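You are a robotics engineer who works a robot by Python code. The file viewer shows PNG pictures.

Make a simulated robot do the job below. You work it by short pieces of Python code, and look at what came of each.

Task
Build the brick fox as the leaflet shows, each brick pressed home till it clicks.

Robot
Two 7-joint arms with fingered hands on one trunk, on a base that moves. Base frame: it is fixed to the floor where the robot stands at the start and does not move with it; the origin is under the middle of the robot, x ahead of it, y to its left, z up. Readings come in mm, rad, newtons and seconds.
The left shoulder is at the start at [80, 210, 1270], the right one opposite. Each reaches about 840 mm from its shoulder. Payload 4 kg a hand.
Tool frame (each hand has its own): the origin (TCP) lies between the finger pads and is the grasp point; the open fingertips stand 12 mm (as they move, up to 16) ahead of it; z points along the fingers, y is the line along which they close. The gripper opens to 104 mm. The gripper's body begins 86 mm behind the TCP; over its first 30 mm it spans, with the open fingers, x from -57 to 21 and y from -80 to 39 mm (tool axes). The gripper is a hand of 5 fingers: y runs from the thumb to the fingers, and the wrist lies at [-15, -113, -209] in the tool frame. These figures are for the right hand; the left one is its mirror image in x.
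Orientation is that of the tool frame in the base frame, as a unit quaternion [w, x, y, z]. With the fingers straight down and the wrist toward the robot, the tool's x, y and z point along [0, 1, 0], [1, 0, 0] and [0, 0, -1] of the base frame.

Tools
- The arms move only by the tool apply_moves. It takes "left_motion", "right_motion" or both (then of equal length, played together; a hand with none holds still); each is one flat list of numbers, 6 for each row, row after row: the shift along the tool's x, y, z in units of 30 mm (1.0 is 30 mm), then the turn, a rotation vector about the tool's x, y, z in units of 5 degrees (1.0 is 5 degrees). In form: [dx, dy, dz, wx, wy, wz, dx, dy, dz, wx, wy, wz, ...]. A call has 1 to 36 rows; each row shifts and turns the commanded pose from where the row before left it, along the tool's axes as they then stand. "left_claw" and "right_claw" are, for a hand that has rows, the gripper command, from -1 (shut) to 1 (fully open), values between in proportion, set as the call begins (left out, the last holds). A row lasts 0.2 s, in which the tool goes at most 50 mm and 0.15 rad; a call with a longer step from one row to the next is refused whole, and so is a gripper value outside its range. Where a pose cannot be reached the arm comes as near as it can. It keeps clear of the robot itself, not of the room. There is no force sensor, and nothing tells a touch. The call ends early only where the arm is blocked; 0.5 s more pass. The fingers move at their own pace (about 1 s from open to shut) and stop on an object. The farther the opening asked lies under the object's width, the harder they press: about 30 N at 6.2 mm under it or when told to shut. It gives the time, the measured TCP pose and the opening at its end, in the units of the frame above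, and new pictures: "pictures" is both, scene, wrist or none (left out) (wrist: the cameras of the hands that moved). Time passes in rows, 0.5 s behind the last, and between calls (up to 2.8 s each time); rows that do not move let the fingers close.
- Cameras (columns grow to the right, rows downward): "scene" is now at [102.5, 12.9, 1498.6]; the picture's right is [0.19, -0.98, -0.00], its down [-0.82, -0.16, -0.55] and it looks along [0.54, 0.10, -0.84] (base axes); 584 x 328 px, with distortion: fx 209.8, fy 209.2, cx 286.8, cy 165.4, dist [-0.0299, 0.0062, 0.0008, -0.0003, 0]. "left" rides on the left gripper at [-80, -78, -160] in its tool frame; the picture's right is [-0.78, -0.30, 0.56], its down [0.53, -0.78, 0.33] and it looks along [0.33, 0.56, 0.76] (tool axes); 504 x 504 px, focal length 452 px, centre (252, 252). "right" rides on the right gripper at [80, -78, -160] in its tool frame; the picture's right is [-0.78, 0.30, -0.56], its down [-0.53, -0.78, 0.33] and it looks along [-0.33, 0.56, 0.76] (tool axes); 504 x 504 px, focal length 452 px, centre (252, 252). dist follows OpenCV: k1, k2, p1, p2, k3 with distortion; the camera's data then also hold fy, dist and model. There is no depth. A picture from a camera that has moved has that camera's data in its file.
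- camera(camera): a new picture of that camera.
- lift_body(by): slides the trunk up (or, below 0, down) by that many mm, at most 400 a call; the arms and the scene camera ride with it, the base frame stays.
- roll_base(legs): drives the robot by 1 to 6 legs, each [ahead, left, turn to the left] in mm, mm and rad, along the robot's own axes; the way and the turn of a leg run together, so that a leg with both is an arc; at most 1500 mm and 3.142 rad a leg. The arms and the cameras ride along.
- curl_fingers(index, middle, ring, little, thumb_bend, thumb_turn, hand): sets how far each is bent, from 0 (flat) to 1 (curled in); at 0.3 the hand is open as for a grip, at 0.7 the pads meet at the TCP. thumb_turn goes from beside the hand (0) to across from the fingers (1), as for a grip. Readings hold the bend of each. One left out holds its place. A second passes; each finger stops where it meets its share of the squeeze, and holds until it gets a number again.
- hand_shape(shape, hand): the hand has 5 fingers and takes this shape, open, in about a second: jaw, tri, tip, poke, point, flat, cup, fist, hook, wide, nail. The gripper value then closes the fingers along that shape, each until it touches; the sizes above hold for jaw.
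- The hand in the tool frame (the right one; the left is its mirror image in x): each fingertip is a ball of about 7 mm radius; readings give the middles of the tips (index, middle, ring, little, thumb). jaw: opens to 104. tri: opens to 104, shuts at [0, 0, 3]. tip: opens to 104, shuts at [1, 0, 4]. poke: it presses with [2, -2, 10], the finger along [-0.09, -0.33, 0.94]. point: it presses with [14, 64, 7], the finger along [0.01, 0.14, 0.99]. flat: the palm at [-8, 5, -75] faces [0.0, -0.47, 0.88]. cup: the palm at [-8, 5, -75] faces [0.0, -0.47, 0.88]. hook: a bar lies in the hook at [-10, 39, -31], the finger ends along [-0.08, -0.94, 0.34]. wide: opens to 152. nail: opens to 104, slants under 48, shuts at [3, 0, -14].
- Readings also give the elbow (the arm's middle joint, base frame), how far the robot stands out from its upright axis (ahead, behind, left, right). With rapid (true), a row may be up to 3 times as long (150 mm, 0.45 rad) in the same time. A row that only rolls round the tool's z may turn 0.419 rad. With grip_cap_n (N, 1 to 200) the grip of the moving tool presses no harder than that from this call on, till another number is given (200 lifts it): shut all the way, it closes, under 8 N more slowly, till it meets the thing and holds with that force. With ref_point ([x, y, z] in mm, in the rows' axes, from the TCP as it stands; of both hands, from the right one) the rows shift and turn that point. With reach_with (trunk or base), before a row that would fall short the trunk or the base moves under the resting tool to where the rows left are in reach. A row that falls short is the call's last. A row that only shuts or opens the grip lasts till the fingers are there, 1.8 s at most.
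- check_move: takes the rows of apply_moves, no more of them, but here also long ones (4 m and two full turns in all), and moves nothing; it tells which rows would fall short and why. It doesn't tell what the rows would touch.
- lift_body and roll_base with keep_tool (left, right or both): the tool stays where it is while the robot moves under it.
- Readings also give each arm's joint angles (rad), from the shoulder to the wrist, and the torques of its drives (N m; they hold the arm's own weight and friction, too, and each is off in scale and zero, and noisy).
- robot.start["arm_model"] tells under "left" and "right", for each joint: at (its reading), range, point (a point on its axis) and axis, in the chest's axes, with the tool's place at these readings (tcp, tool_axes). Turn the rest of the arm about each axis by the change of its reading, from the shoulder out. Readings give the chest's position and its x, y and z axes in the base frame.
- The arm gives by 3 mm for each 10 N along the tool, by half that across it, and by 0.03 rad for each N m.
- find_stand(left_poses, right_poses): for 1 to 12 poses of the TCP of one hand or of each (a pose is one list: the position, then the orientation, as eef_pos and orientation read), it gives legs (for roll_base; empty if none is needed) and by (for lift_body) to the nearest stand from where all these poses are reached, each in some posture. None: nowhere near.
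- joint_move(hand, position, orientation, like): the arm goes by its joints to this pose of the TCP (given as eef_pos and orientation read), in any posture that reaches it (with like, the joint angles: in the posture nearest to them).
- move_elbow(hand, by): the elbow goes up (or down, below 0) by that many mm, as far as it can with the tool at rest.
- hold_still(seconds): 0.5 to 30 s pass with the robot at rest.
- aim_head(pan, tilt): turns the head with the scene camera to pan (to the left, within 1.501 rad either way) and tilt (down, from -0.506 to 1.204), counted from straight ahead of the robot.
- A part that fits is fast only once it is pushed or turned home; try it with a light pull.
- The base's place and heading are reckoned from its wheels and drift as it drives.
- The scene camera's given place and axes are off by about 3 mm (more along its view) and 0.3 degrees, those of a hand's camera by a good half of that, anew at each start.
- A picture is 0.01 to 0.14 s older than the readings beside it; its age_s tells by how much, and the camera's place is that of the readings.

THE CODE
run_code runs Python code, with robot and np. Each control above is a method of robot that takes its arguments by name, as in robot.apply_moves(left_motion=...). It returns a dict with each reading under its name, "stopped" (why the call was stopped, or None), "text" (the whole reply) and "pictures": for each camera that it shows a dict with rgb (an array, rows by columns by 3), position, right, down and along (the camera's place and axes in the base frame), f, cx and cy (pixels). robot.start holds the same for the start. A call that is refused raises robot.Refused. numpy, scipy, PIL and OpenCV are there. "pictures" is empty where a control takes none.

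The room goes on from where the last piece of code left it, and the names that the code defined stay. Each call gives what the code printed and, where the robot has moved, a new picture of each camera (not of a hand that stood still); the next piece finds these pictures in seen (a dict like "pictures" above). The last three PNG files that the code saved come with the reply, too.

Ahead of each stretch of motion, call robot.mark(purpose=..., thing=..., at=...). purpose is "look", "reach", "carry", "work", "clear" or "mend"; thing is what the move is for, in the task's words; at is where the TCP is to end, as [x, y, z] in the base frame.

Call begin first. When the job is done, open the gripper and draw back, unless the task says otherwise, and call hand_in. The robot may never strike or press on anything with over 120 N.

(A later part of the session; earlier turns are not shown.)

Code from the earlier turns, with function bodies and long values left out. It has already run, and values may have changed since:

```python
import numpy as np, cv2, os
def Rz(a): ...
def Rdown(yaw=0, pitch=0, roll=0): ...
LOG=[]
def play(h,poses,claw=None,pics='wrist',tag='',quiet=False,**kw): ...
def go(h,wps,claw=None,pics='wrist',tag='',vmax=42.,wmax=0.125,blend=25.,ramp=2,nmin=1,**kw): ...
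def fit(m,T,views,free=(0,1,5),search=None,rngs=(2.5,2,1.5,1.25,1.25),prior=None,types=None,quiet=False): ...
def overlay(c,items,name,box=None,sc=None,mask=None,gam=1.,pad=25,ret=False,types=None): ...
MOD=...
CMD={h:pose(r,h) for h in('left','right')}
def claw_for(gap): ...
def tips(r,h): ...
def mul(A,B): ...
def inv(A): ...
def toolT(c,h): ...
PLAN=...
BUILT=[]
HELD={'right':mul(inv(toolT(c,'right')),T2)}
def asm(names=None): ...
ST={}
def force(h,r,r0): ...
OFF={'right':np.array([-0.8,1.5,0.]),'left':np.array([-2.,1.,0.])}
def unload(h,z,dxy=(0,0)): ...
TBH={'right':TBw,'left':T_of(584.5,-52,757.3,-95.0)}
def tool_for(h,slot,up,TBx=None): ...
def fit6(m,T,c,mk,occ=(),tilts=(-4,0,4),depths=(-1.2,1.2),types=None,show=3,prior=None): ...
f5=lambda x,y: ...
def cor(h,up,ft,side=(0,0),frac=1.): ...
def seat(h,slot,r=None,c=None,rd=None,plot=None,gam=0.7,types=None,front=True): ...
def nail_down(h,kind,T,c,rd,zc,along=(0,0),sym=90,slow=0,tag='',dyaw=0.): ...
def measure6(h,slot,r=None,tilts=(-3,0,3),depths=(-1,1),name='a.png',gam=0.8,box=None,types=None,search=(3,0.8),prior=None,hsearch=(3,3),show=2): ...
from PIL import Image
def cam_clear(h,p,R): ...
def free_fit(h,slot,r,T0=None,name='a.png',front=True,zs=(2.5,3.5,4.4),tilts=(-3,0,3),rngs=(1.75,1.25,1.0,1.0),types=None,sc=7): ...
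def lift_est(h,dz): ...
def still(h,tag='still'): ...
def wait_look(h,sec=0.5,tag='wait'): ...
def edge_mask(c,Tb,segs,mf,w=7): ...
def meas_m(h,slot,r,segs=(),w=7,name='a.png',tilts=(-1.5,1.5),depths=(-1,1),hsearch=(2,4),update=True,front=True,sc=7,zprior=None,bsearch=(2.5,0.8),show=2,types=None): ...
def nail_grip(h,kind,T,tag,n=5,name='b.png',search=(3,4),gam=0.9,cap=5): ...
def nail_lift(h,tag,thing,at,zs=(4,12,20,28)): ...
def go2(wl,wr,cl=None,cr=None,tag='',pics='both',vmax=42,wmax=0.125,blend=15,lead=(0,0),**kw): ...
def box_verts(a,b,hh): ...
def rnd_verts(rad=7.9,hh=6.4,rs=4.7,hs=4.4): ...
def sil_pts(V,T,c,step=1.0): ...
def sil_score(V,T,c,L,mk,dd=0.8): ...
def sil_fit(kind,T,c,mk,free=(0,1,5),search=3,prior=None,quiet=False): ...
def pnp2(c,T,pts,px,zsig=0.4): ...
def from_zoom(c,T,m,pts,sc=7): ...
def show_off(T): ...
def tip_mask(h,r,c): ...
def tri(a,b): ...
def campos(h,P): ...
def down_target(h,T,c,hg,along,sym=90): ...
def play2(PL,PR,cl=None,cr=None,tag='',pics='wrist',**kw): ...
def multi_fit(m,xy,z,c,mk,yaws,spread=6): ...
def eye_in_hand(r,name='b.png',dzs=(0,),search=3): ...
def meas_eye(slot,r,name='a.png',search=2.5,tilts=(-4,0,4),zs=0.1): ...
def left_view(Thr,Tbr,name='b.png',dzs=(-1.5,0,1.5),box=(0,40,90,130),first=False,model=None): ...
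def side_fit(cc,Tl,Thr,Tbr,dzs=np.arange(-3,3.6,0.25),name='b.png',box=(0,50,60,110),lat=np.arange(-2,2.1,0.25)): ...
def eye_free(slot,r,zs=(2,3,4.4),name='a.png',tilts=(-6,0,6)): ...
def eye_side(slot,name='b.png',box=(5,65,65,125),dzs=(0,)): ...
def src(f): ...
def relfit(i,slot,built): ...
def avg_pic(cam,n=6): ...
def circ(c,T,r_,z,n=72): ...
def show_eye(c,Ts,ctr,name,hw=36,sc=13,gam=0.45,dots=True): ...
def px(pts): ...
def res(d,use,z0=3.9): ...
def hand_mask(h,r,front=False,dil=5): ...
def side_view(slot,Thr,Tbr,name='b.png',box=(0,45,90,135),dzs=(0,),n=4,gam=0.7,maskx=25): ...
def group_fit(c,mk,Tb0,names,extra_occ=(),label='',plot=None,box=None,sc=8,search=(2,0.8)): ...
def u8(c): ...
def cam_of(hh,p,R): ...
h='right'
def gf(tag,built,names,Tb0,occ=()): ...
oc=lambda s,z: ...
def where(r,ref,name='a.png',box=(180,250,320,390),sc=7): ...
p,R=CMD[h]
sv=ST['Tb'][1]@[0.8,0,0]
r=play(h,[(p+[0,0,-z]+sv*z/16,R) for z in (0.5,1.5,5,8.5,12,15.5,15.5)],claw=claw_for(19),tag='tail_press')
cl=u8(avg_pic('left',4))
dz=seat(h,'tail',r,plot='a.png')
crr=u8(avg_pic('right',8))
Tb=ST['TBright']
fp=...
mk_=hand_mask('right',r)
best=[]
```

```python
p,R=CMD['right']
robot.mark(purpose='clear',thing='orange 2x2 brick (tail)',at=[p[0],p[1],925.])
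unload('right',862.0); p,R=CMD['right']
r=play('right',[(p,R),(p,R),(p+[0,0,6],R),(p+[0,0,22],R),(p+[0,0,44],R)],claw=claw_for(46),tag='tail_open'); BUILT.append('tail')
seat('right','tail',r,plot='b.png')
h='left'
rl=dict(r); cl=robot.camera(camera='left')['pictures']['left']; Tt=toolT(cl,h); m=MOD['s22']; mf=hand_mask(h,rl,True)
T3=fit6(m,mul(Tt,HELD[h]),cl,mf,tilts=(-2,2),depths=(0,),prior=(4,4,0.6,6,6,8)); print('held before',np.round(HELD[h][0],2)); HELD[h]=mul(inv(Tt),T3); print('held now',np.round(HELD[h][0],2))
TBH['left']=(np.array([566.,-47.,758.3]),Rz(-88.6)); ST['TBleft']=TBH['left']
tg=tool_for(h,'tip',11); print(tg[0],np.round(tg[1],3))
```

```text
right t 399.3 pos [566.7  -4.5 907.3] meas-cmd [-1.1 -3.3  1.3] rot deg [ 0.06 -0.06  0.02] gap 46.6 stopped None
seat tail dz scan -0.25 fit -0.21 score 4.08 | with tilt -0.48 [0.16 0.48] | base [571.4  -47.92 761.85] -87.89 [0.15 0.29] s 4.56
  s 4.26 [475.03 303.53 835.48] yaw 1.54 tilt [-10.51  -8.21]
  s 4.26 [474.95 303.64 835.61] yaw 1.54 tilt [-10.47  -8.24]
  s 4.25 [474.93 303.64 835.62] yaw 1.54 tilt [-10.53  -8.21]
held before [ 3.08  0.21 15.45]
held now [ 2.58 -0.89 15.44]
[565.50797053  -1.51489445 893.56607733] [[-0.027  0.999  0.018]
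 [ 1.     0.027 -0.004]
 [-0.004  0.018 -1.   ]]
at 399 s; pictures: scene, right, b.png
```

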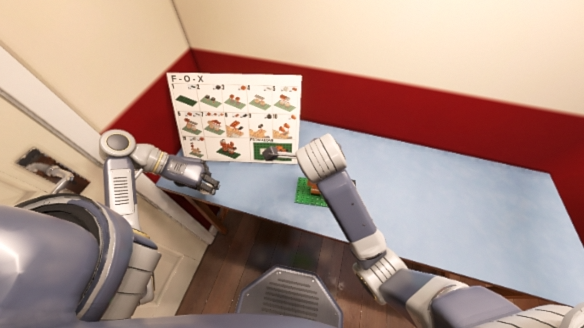

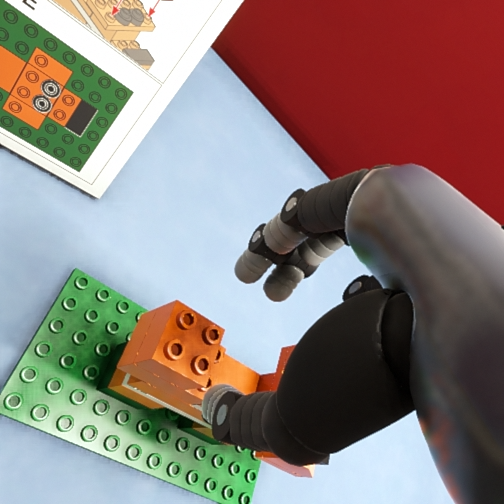

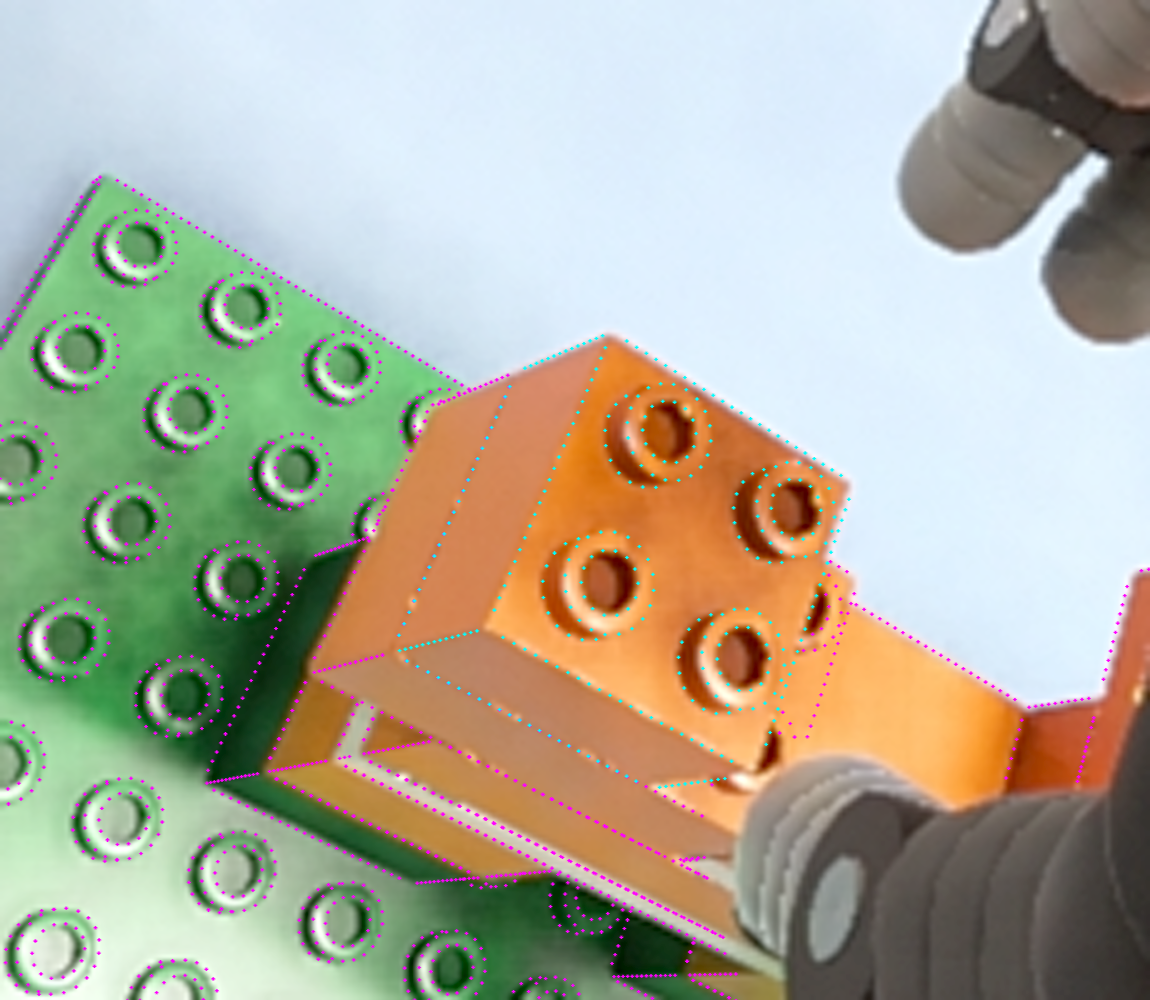

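```python
TBH['left']=(np.array([566.,-47.,758.3]),Rz(-88.1)); ST['TBleft']=TBH['left']
tg=tool_for(h,'tip',12); tg=(tg[0]-OFF[h],tg[1]); pr,Rr=CMD['right']
wr=[(pr+[-6,-12,22],Rr),((520,-130,930),Rdown(25,10,0)),((500,-235,880),Rdown(50,22,0))]
wl=[((500,200,915),Rdown(-50,6,4)),((555,40,922),Rdown(-8)),(np.r_[tg[0][:2],915],tg[1]),tg]
robot.mark(purpose='carry',thing='white slope (tail tip)',at=tool_for(h,'tip',0)[0].tolist())
r=go2(wl,wr,tag='tip_hover',lead=(1,0),vmax=38); tips(r,h)
meas_m(h,'tip',r,bsearch=(6,1.5),hsearch=(2,4),zprior=0.6)
```

```text
left t 403.9 pos [565.9  -1.4 893. ] meas-cmd [ 0.8 -1.1 -2.1] rot deg [-0.1  -0.12 -0.25] gap 27.1 stopped None
right t 403.9 pos [ 500.  -235.9  881.1] meas-cmd [ 0.  -0.9  1.1] rot deg [ 0.23 -0.29 -0.06] gap 46.6 stopped None
tips [[-8.1, 20.4, 4.6], [8.4, 21.4, 4.1], [25.2, -5.0, -64.0], [37.3, -6.0, -68.0], [0.7, -21.8, 2.7]] bend [0.59, 0.59, 1.0, 1.0, 0.59, 1.0]
base [565.49 -49.86 758.53] -88.14 s 3.58 | in hand [ 2.75 -1.32 15.55] | off (fox axes: to head, away, up) [-3.6  -0.92 11.34] yaw -1.25 tilt [-0.04  1.11] s 4.70
at 404 s; pictures: scene, right, left, a.png
```

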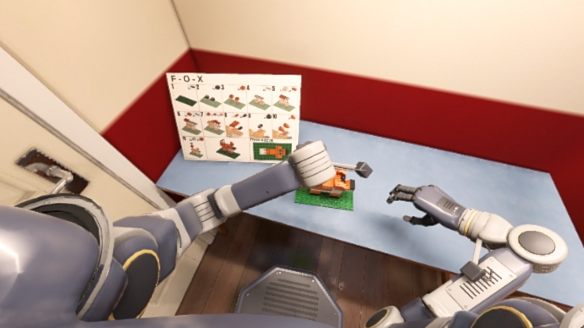

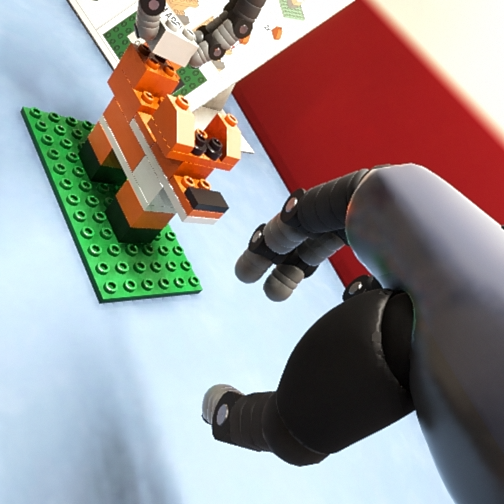

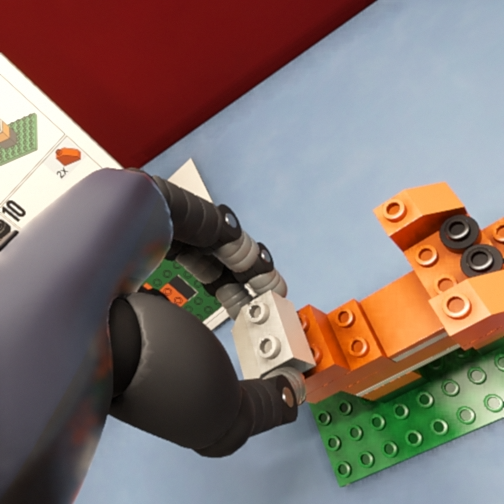

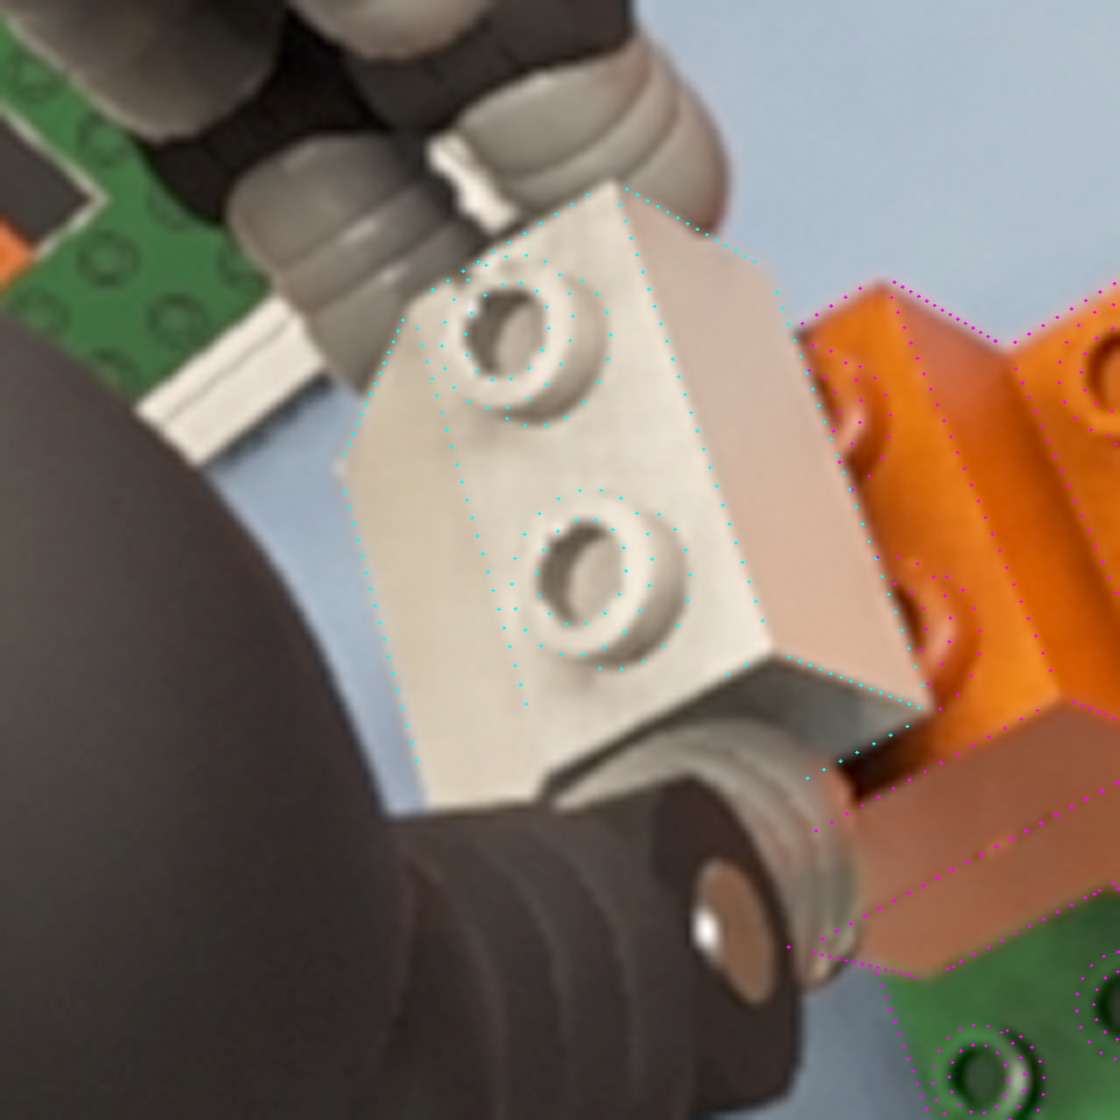

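```python
tg=cor(h,6.0,0.8)
r=go(h,[tg],tag='tip_near',vmax=4,nmin=2,ramp=0); tips(r,h); ST['r0']=r
meas_m(h,'tip',r,hsearch=(1.5,3),zprior=0.5)
def right_view(rel_,slot,name='b.png',box=(100,0,230,130),dzs=(0,)):
    cr_=u8(avg_pic('right',4)); mk=hand_mask('right',LOG[-1]['r']); A=asm([x for x in BUILT if x!=slot]); m=MOD[PLAN[slot][0]]
    T0=ST.get('TBfar',(np.array([571.,-45.,760.5]),Rz(-88))); oc=[(m,mul(T0,rel_))]
    Tl=fit(A,T0,[(cr_,oc,mk)],search=(3,1) if 'TBfar' in ST else (7,1.5),quiet=True)
    Tl=fit(A,Tl,[(cr_,[(m,mul(Tl,rel_))],mk)],free=range(6),prior=(9,9,9,.4,.4,3),rngs=(3,2.5,2,1.5,1.25)); ST['TBfar']=Tl
    overlay(cr_,[(A,Tl)]+[(m,mul(Tl,(rel_[0]+[0,0,dz],rel_[1]))) for dz in dzs],name,box=box,sc=int(1000/(box[2]-box[0])),gam=1.0); return cr_,Tl
right_view(mul(inv(ST['Tb']),ST['Th']),'tip')
```

```text
left t 404.8 pos [567.1  -4.6 888.6] meas-cmd [ 1.2 -0.7 -1.1] rot deg [ 0.11 -0.11 -0.04] gap 25.3 stopped None
tips [[-8.1, 20.4, 4.6], [7.8, 20.6, 3.9], [25.0, -5.0, -65.3], [37.0, -5.8, -69.7], [0.7, -21.8, 2.7]] bend [0.6, 0.59, 1.0, 1.0, 0.6, 1.0]
base [566.65 -48.71 758.78] -88.13 s 3.66 | in hand [ 2.4  -1.47 15.68] | off (fox axes: to head, away, up) [ 1.01 -0.33  6.11] yaw 0.58 tilt [ 0.07 -0.65] s 4.77
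fit [570.33 -45.27 762.45] yaw -88.10 tilt [-0.11  0.47] n 5199 med 0.23
at 405 s; pictures: scene, left, a.png, b.png
```

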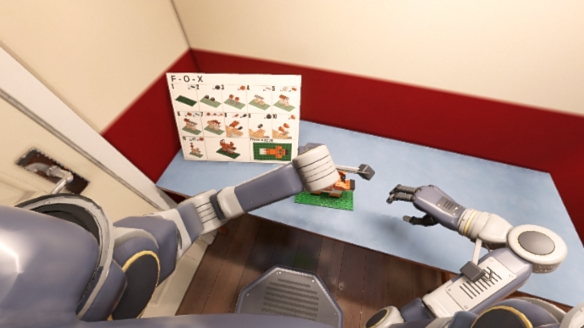

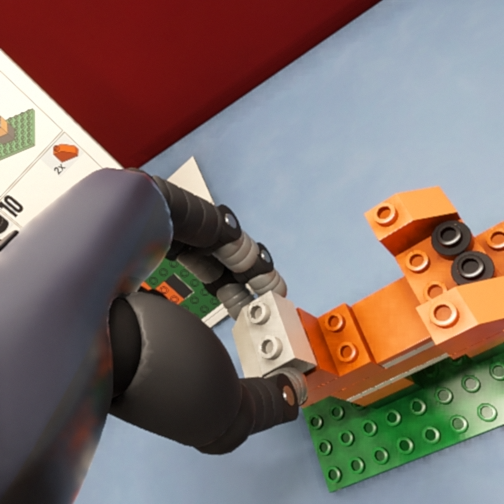

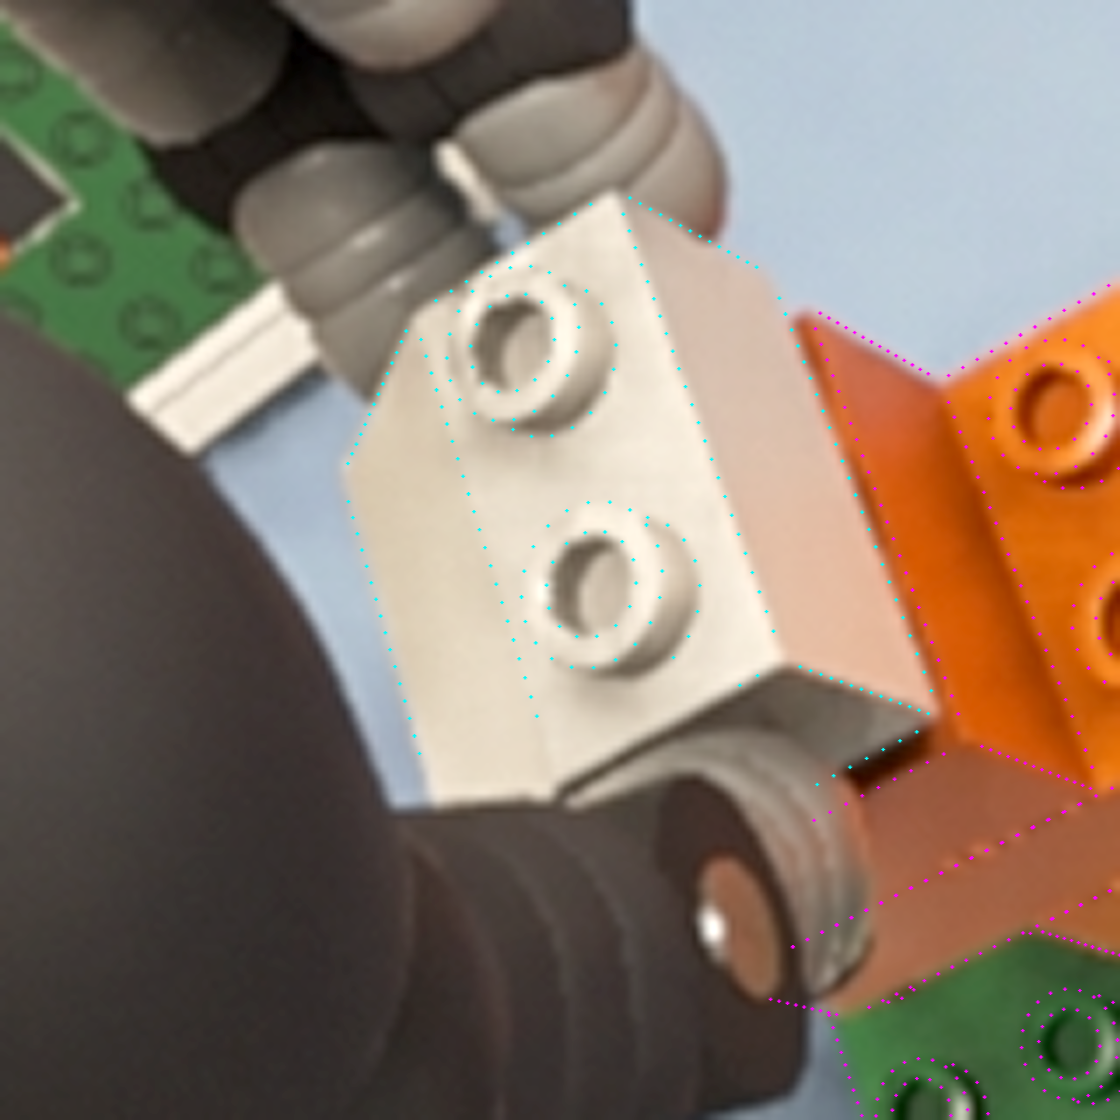

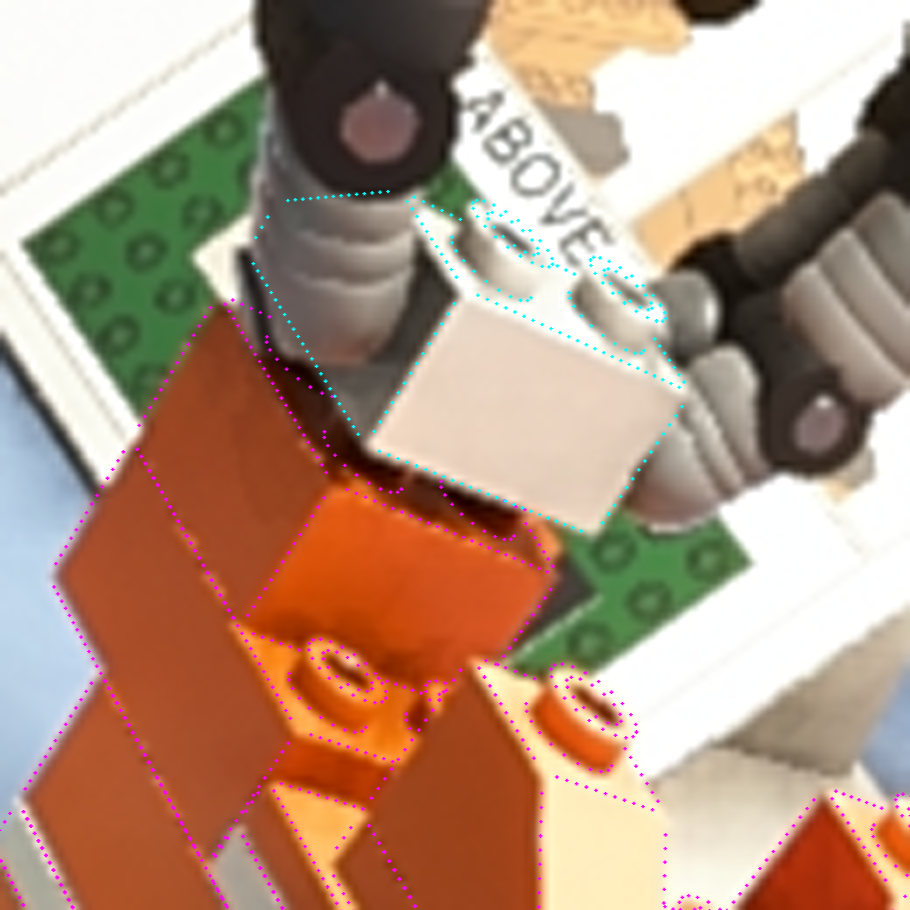

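```python
tg=cor(h,1.3,0.5,side=(0.0,0.05)); p,R=CMD[h]
poses=[(np.r_[tg[0][:2],p[2]-0.4],tg[1]),(np.r_[tg[0][:2],p[2]-1.2],tg[1]),(np.r_[tg[0][:2],p[2]-3.0],tg[1]),tg]
r=play(h,poses,tag='tip_touch'); tips(r,h); print(force(h,r,ST['r0']))
meas_m(h,'tip',r,hsearch=(1.5,3),zprior=0.5)
right_view(mul(inv(ST['Tb']),ST['Th']),'tip')
```

```text
left t 406.1 pos [566.5  -4.  887.4] meas-cmd [ 0.3 -1.1  2.5] rot deg [ 0.07 -0.52 -0.11] gap 25.1 stopped None
tips [[-8.0, 20.8, 5.4], [8.9, 19.8, 4.0], [25.0, -5.0, -65.3], [37.0, -6.4, -68.6], [0.7, -21.8, 2.7]] bend [0.59, 0.6, 1.0, 1.0, 0.6, 1.0]
[ 1.1  0.7 -2.8]
base [567.57 -48.48 759.58] -88.18 s 3.55 | in hand [ 2.84 -1.25 15.66] | off (fox axes: to head, away, up) [0.16 1.   4.01] yaw 0.17 tilt [0.7  0.81] s 4.62
fit [570.33 -45.32 762.37] yaw -88.11 tilt [-0.13  0.51] n 5198 med 0.24
at 406 s; pictures: scene, a.png, b.png
```

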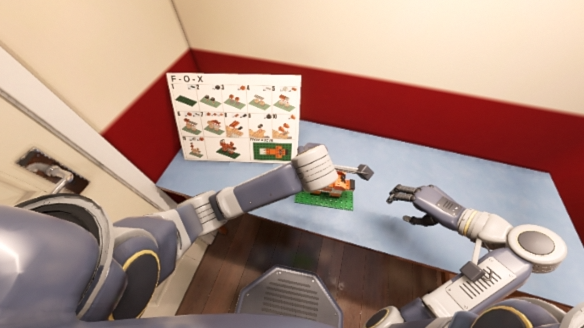

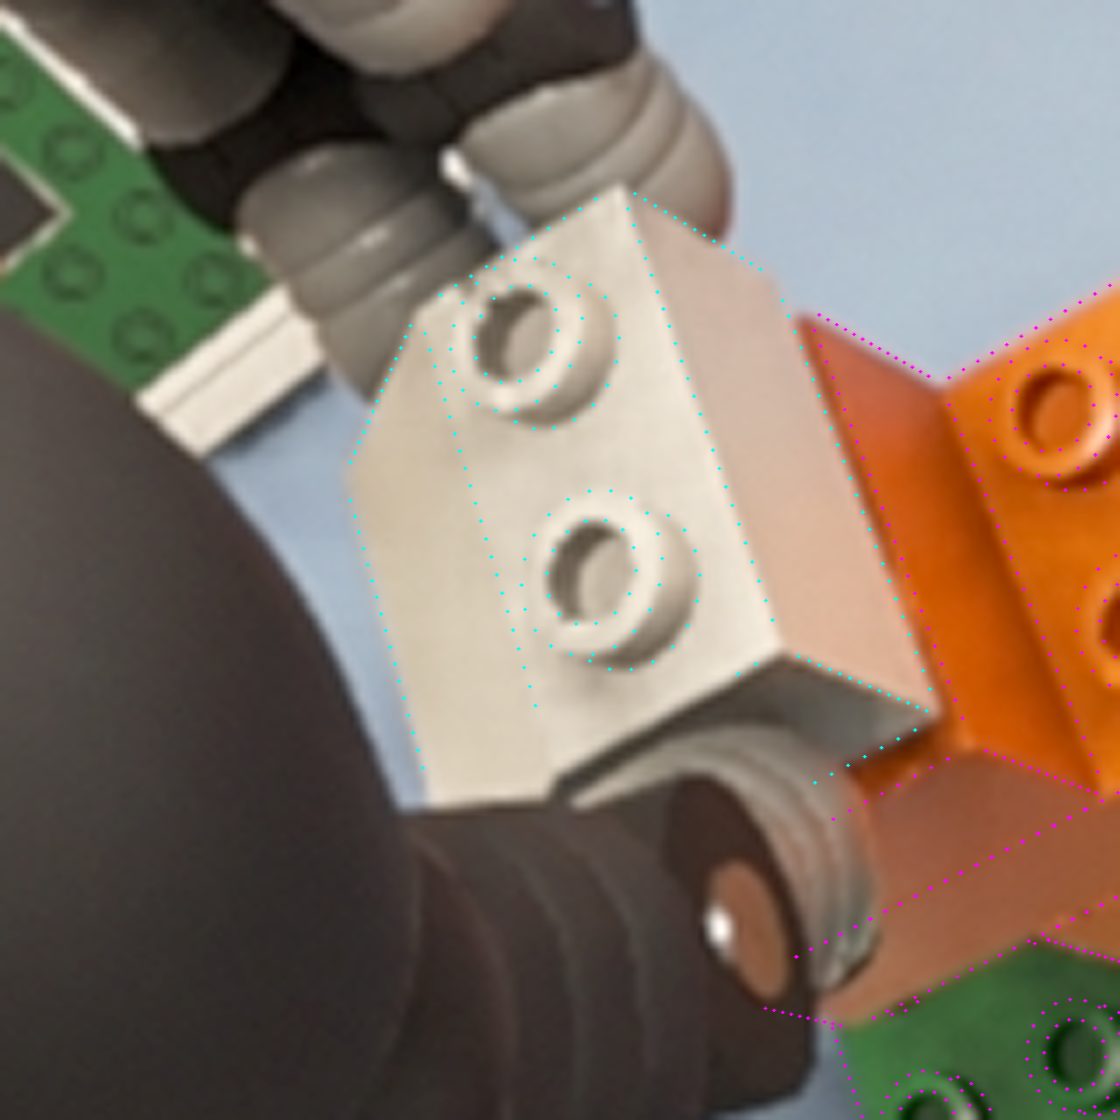

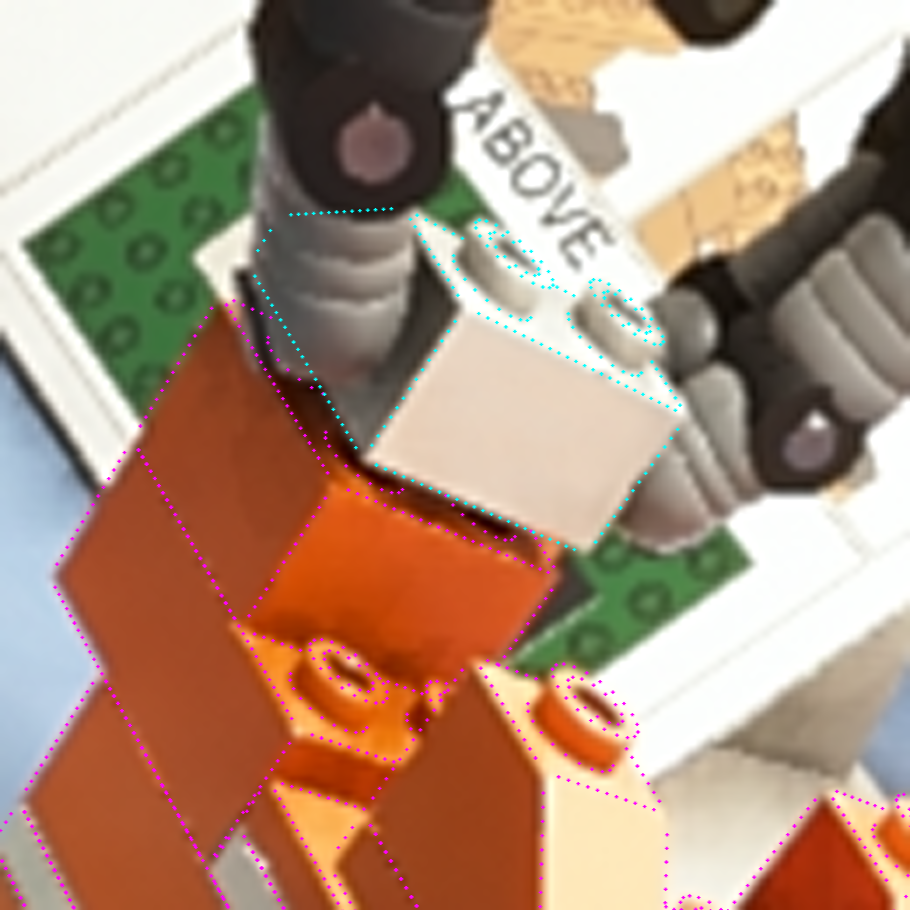

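```python
p,R=CMD[h]; sv=ST['Tb'][1]@[-0.1,-0.95,0]; sv[2]=0
poses=[(p+[0,0,3.6],R),(p+sv+[0,0,3.6],R),(p+sv+[0,0,3.3],R),(p+sv+[0,0,1.5],R),(p+sv+[0,0,-0.3],R)]
r=play(h,poses,tag='tip_touch2'); tips(r,h); print(force(h,r,ST['r0']))
meas_m(h,'tip',r,hsearch=(1.5,3),zprior=0.5)
right_view(mul(inv(ST['Tb']),ST['Th']),'tip')
```

```text
left t 407.6 pos [566.1  -3.2 885.1] meas-cmd [ 0.8 -0.4  0.5] rot deg [ 0.07 -0.52 -0.11] gap 27.0 stopped None
tips [[-8.6, 19.5, 3.4], [8.9, 19.8, 4.0], [25.1, -4.0, -65.2], [37.2, -4.8, -70.1], [0.7, -21.8, 2.7]] bend [0.6, 0.6, 1.0, 1.0, 0.59, 1.0]
[-0.4  1.  -2.5]
base [565.48 -49.38 759.35] -87.85 s 3.58 | in hand [ 3.16 -0.83 15.51] | off (fox axes: to head, away, up) [-0.52  0.27  2.81] yaw -0.13 tilt [ 0.79 -0.34] s 4.67
fit [569.63 -45.37 762.36] yaw -87.84 tilt [-0.13  0.48] n 5193 med 0.24
at 408 s; pictures: scene, a.png, b.png
```

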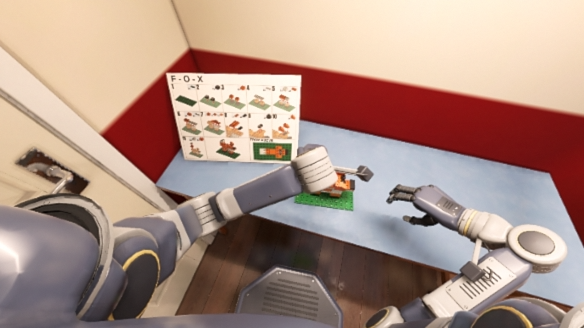

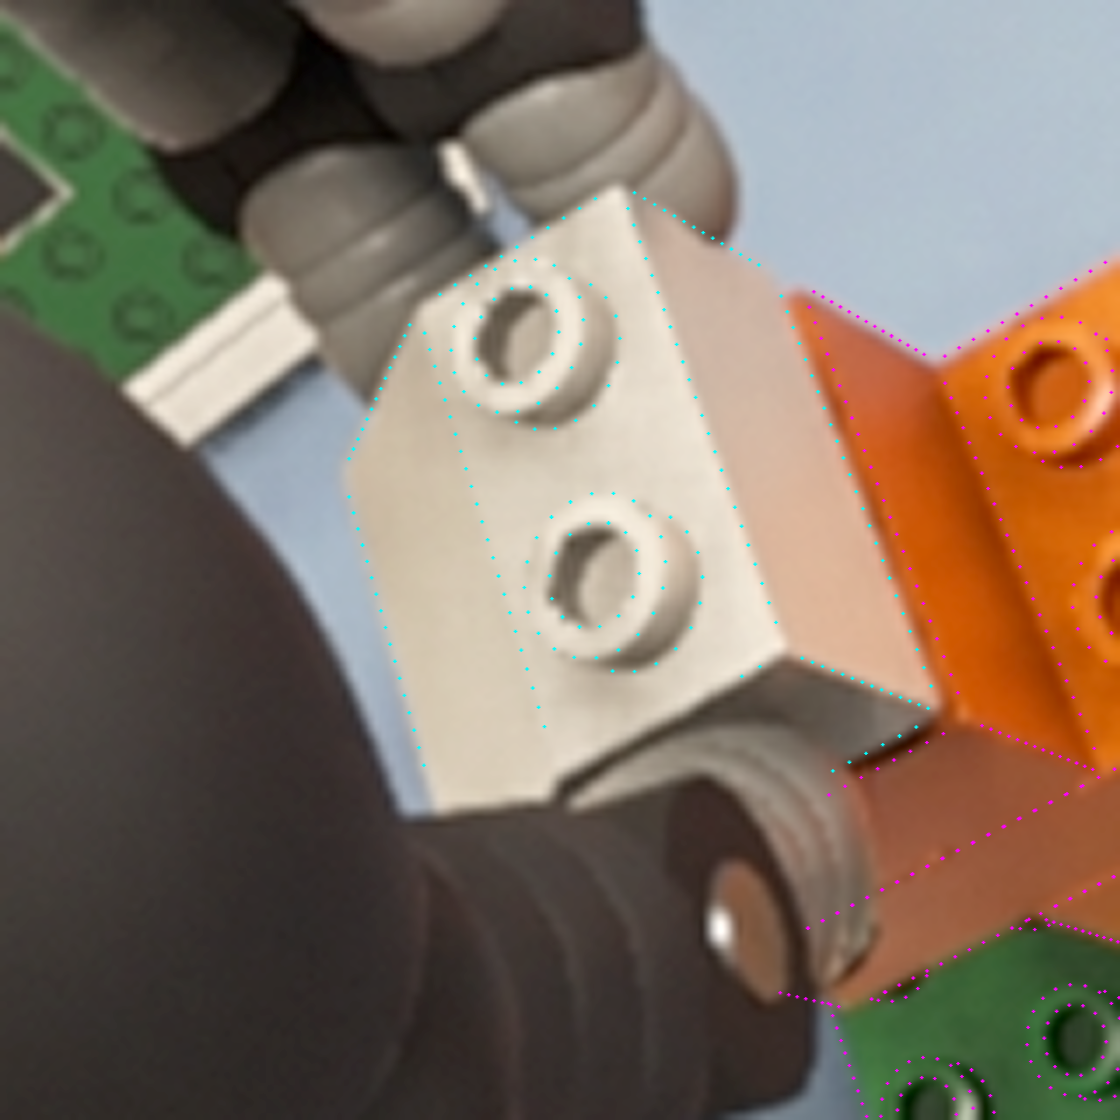

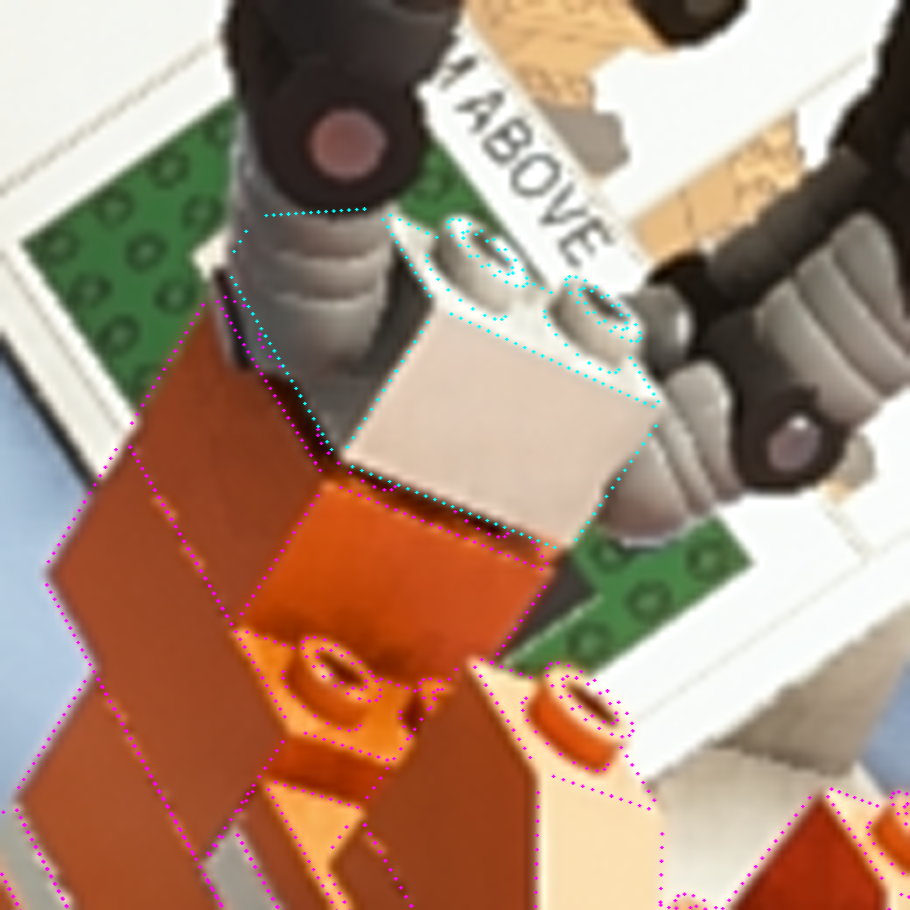

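```python
robot.mark(purpose='work',thing='white slope (tail tip)',at=(CMD[h][0]+[0,0,-2]).tolist())
p,R=CMD[h]; sv=ST['Tb'][1]@[-0.3,0.2,0]; sv[2]=0
r=play(h,[(p+[0,0,-z]+sv*z/16,R) for z in (0.5,1.5,5,8.5,12,16,16)],claw=claw_for(19),tag='tip_press'); tips(r,h); print(force(h,r,ST['r0']))
meas_m(h,'tip',r,hsearch=(1.5,3),depths=(-1,1,2.5)); seat(h,'tip',r)
right_view(PLAN['tip'][1],'tip')
```

```text
left t 409.5 pos [566.3  -3.4 879.2] meas-cmd [ 0.8 -0.9 10.6] rot deg [-0.24 -1.18 -0.11] gap 25.9 stopped None
tips [[-8.6, 19.1, 3.8], [8.1, 18.6, 2.8], [25.1, -4.0, -65.2], [37.2, -4.8, -70.1], [0.2, -21.2, 1.6]] bend [0.61, 0.61, 1.0, 1.0, 0.58, 1.0]
[  0.8   0.9 -24.2]
base [566.38 -48.97 758.58] -87.93 s 3.64 | in hand [ 2.25 -1.76 11.84] | off (fox axes: to head, away, up) [ 0.19 -0.67  0.79] yaw 0.36 tilt [0.39 0.72] s 4.46
seat tip dz scan 0.00 fit -0.09 score 4.37 | with tilt 0.25 [ 0.51 -0.55] | base [566.37 -48.97 758.57] -87.93 [-0.22  0.4 ] s 3.64
fit [569.46 -46.34 762.37] yaw -87.76 tilt [-0.19  0.36] n 5164 med 0.23
at 410 s; pictures: scene, left, a.png, b.png
```

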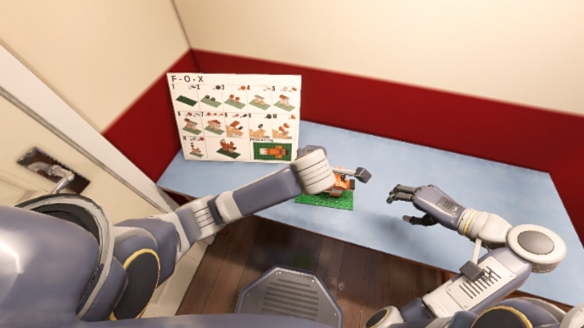

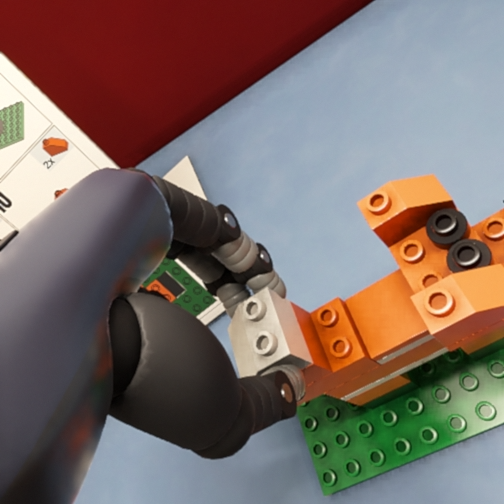

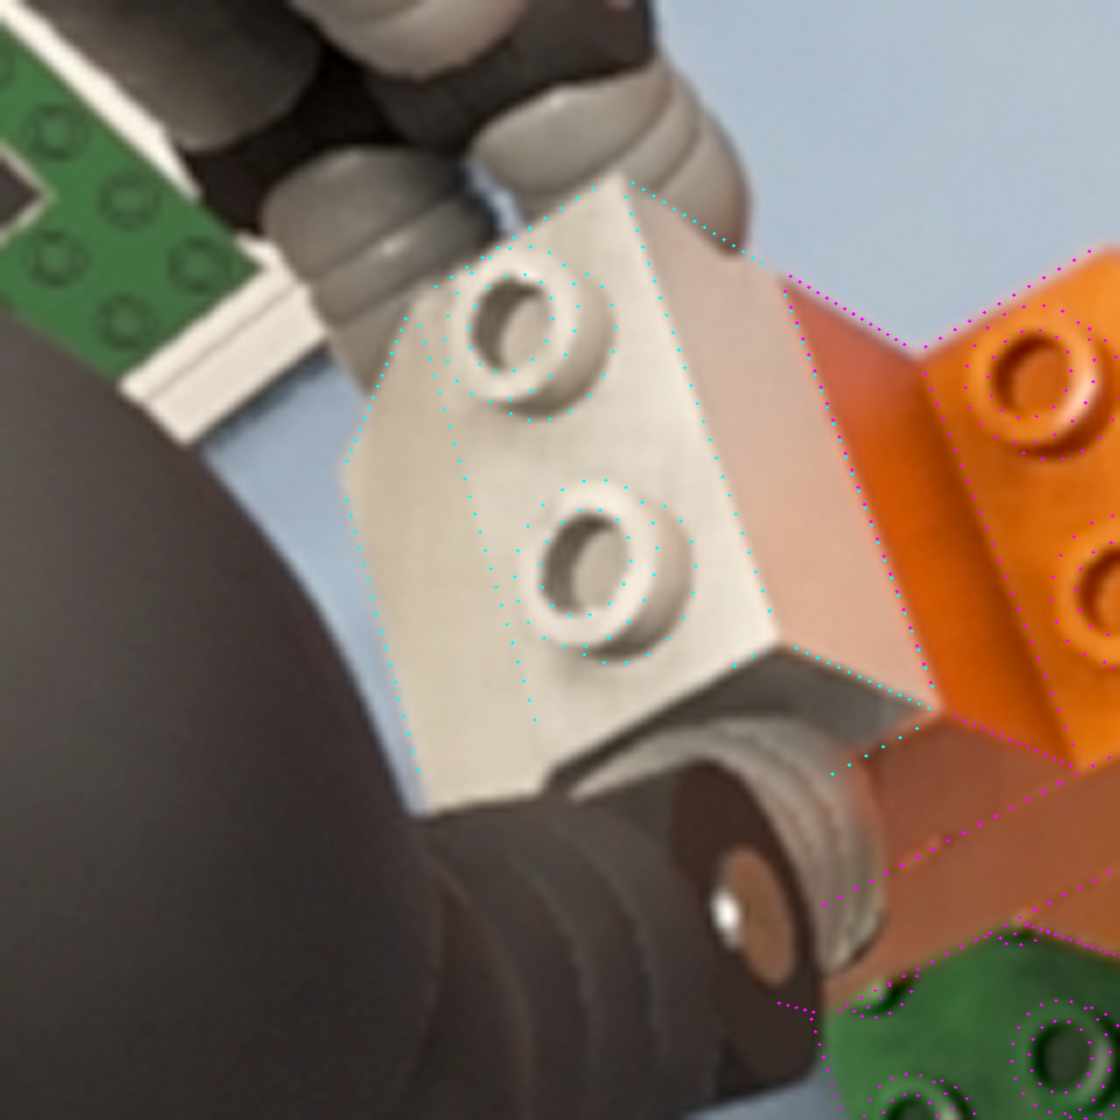

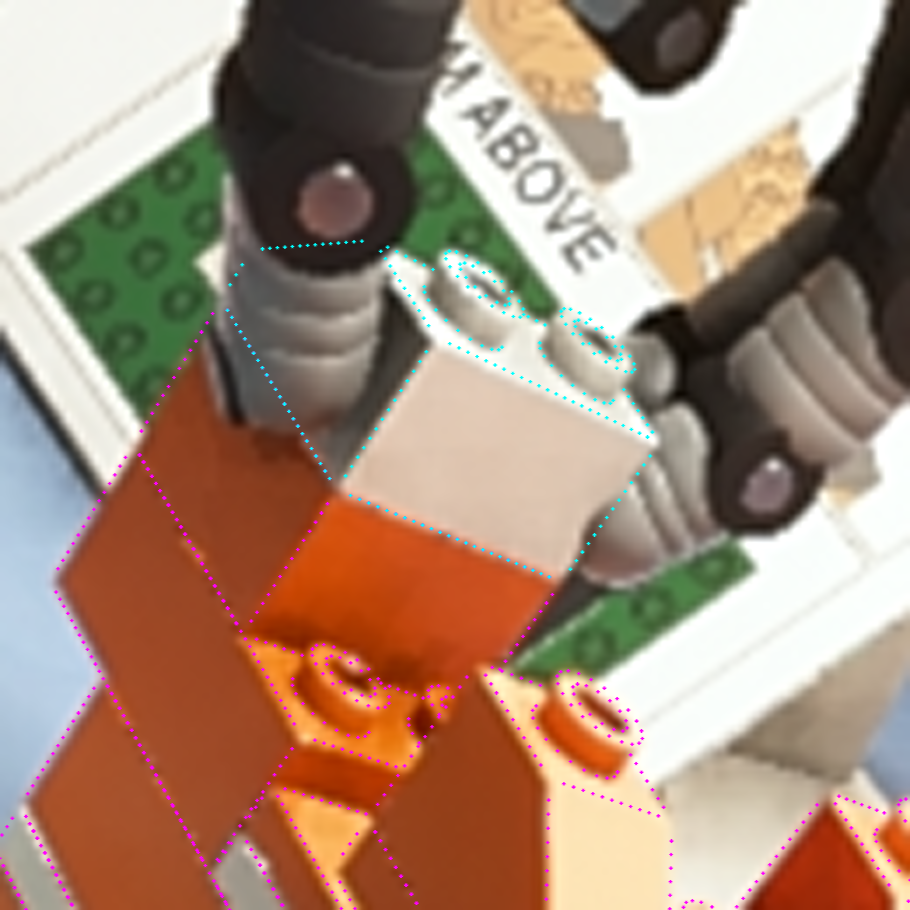

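```python
p,R=CMD[h]
robot.mark(purpose='clear',thing='white slope (tail tip)',at=[p[0],p[1],912.])
unload(h,879.8); p,R=CMD[h]
r=play(h,[(p,R),(p,R),(p+[0,0,5],R),(p+[0,0,18],R),(p+[0,0,33],R)],claw=claw_for(44),tag='tip_open'); BUILT.append('tip')
seat(h,'tip',r); free_fit(h,'tip',r,zs=(0,1),tilts=(-2,0,2))
cr_,Tl=right_view(PLAN['tip'][1],'tip')
Image.fromarray(cv2.resize(cr_['rgb'][10:100,110:200],None,fx=11,fy=11,interpolation=cv2.INTER_CUBIC)).save('c.png')
```

```text
left t 412.7 pos [565.7  -2.7 910.2] meas-cmd [ 0.2 -0.2 -2.6] rot deg [ 0.14 -0.28 -0.11] gap 44.0 stopped None
seat tip dz scan 0.00 fit 0.02 score 4.56 | with tilt 0.37 [ 0.48 -0.49] | base [564.63 -48.68 759.14] -87.83 [-0.16  0.55] s 3.67
base [564.63 -48.69 759.17] -87.83 s 3.68
  s 4.62 off (fox axes) [ 0.18 -0.05  0.08] yaw 0.12 tilt [0.49 0.23]
  s 4.10 off (fox axes) [-0.24  0.28  0.9 ] yaw 0.32 tilt [-0.88  0.09]
  s 2.91 off (fox axes) [-0.44  0.72  1.59] yaw 0.42 tilt [-2.06  2.84]
  tip [-11.4 -29.3  40.7]  tip [-2.  30.3 40. ]
fit [569.72 -45.79 762.3 ] yaw -87.83 tilt [-0.19  0.47] n 5162 med 0.23
at 413 s; pictures: scene, left, a.png, b.png, c.png
```

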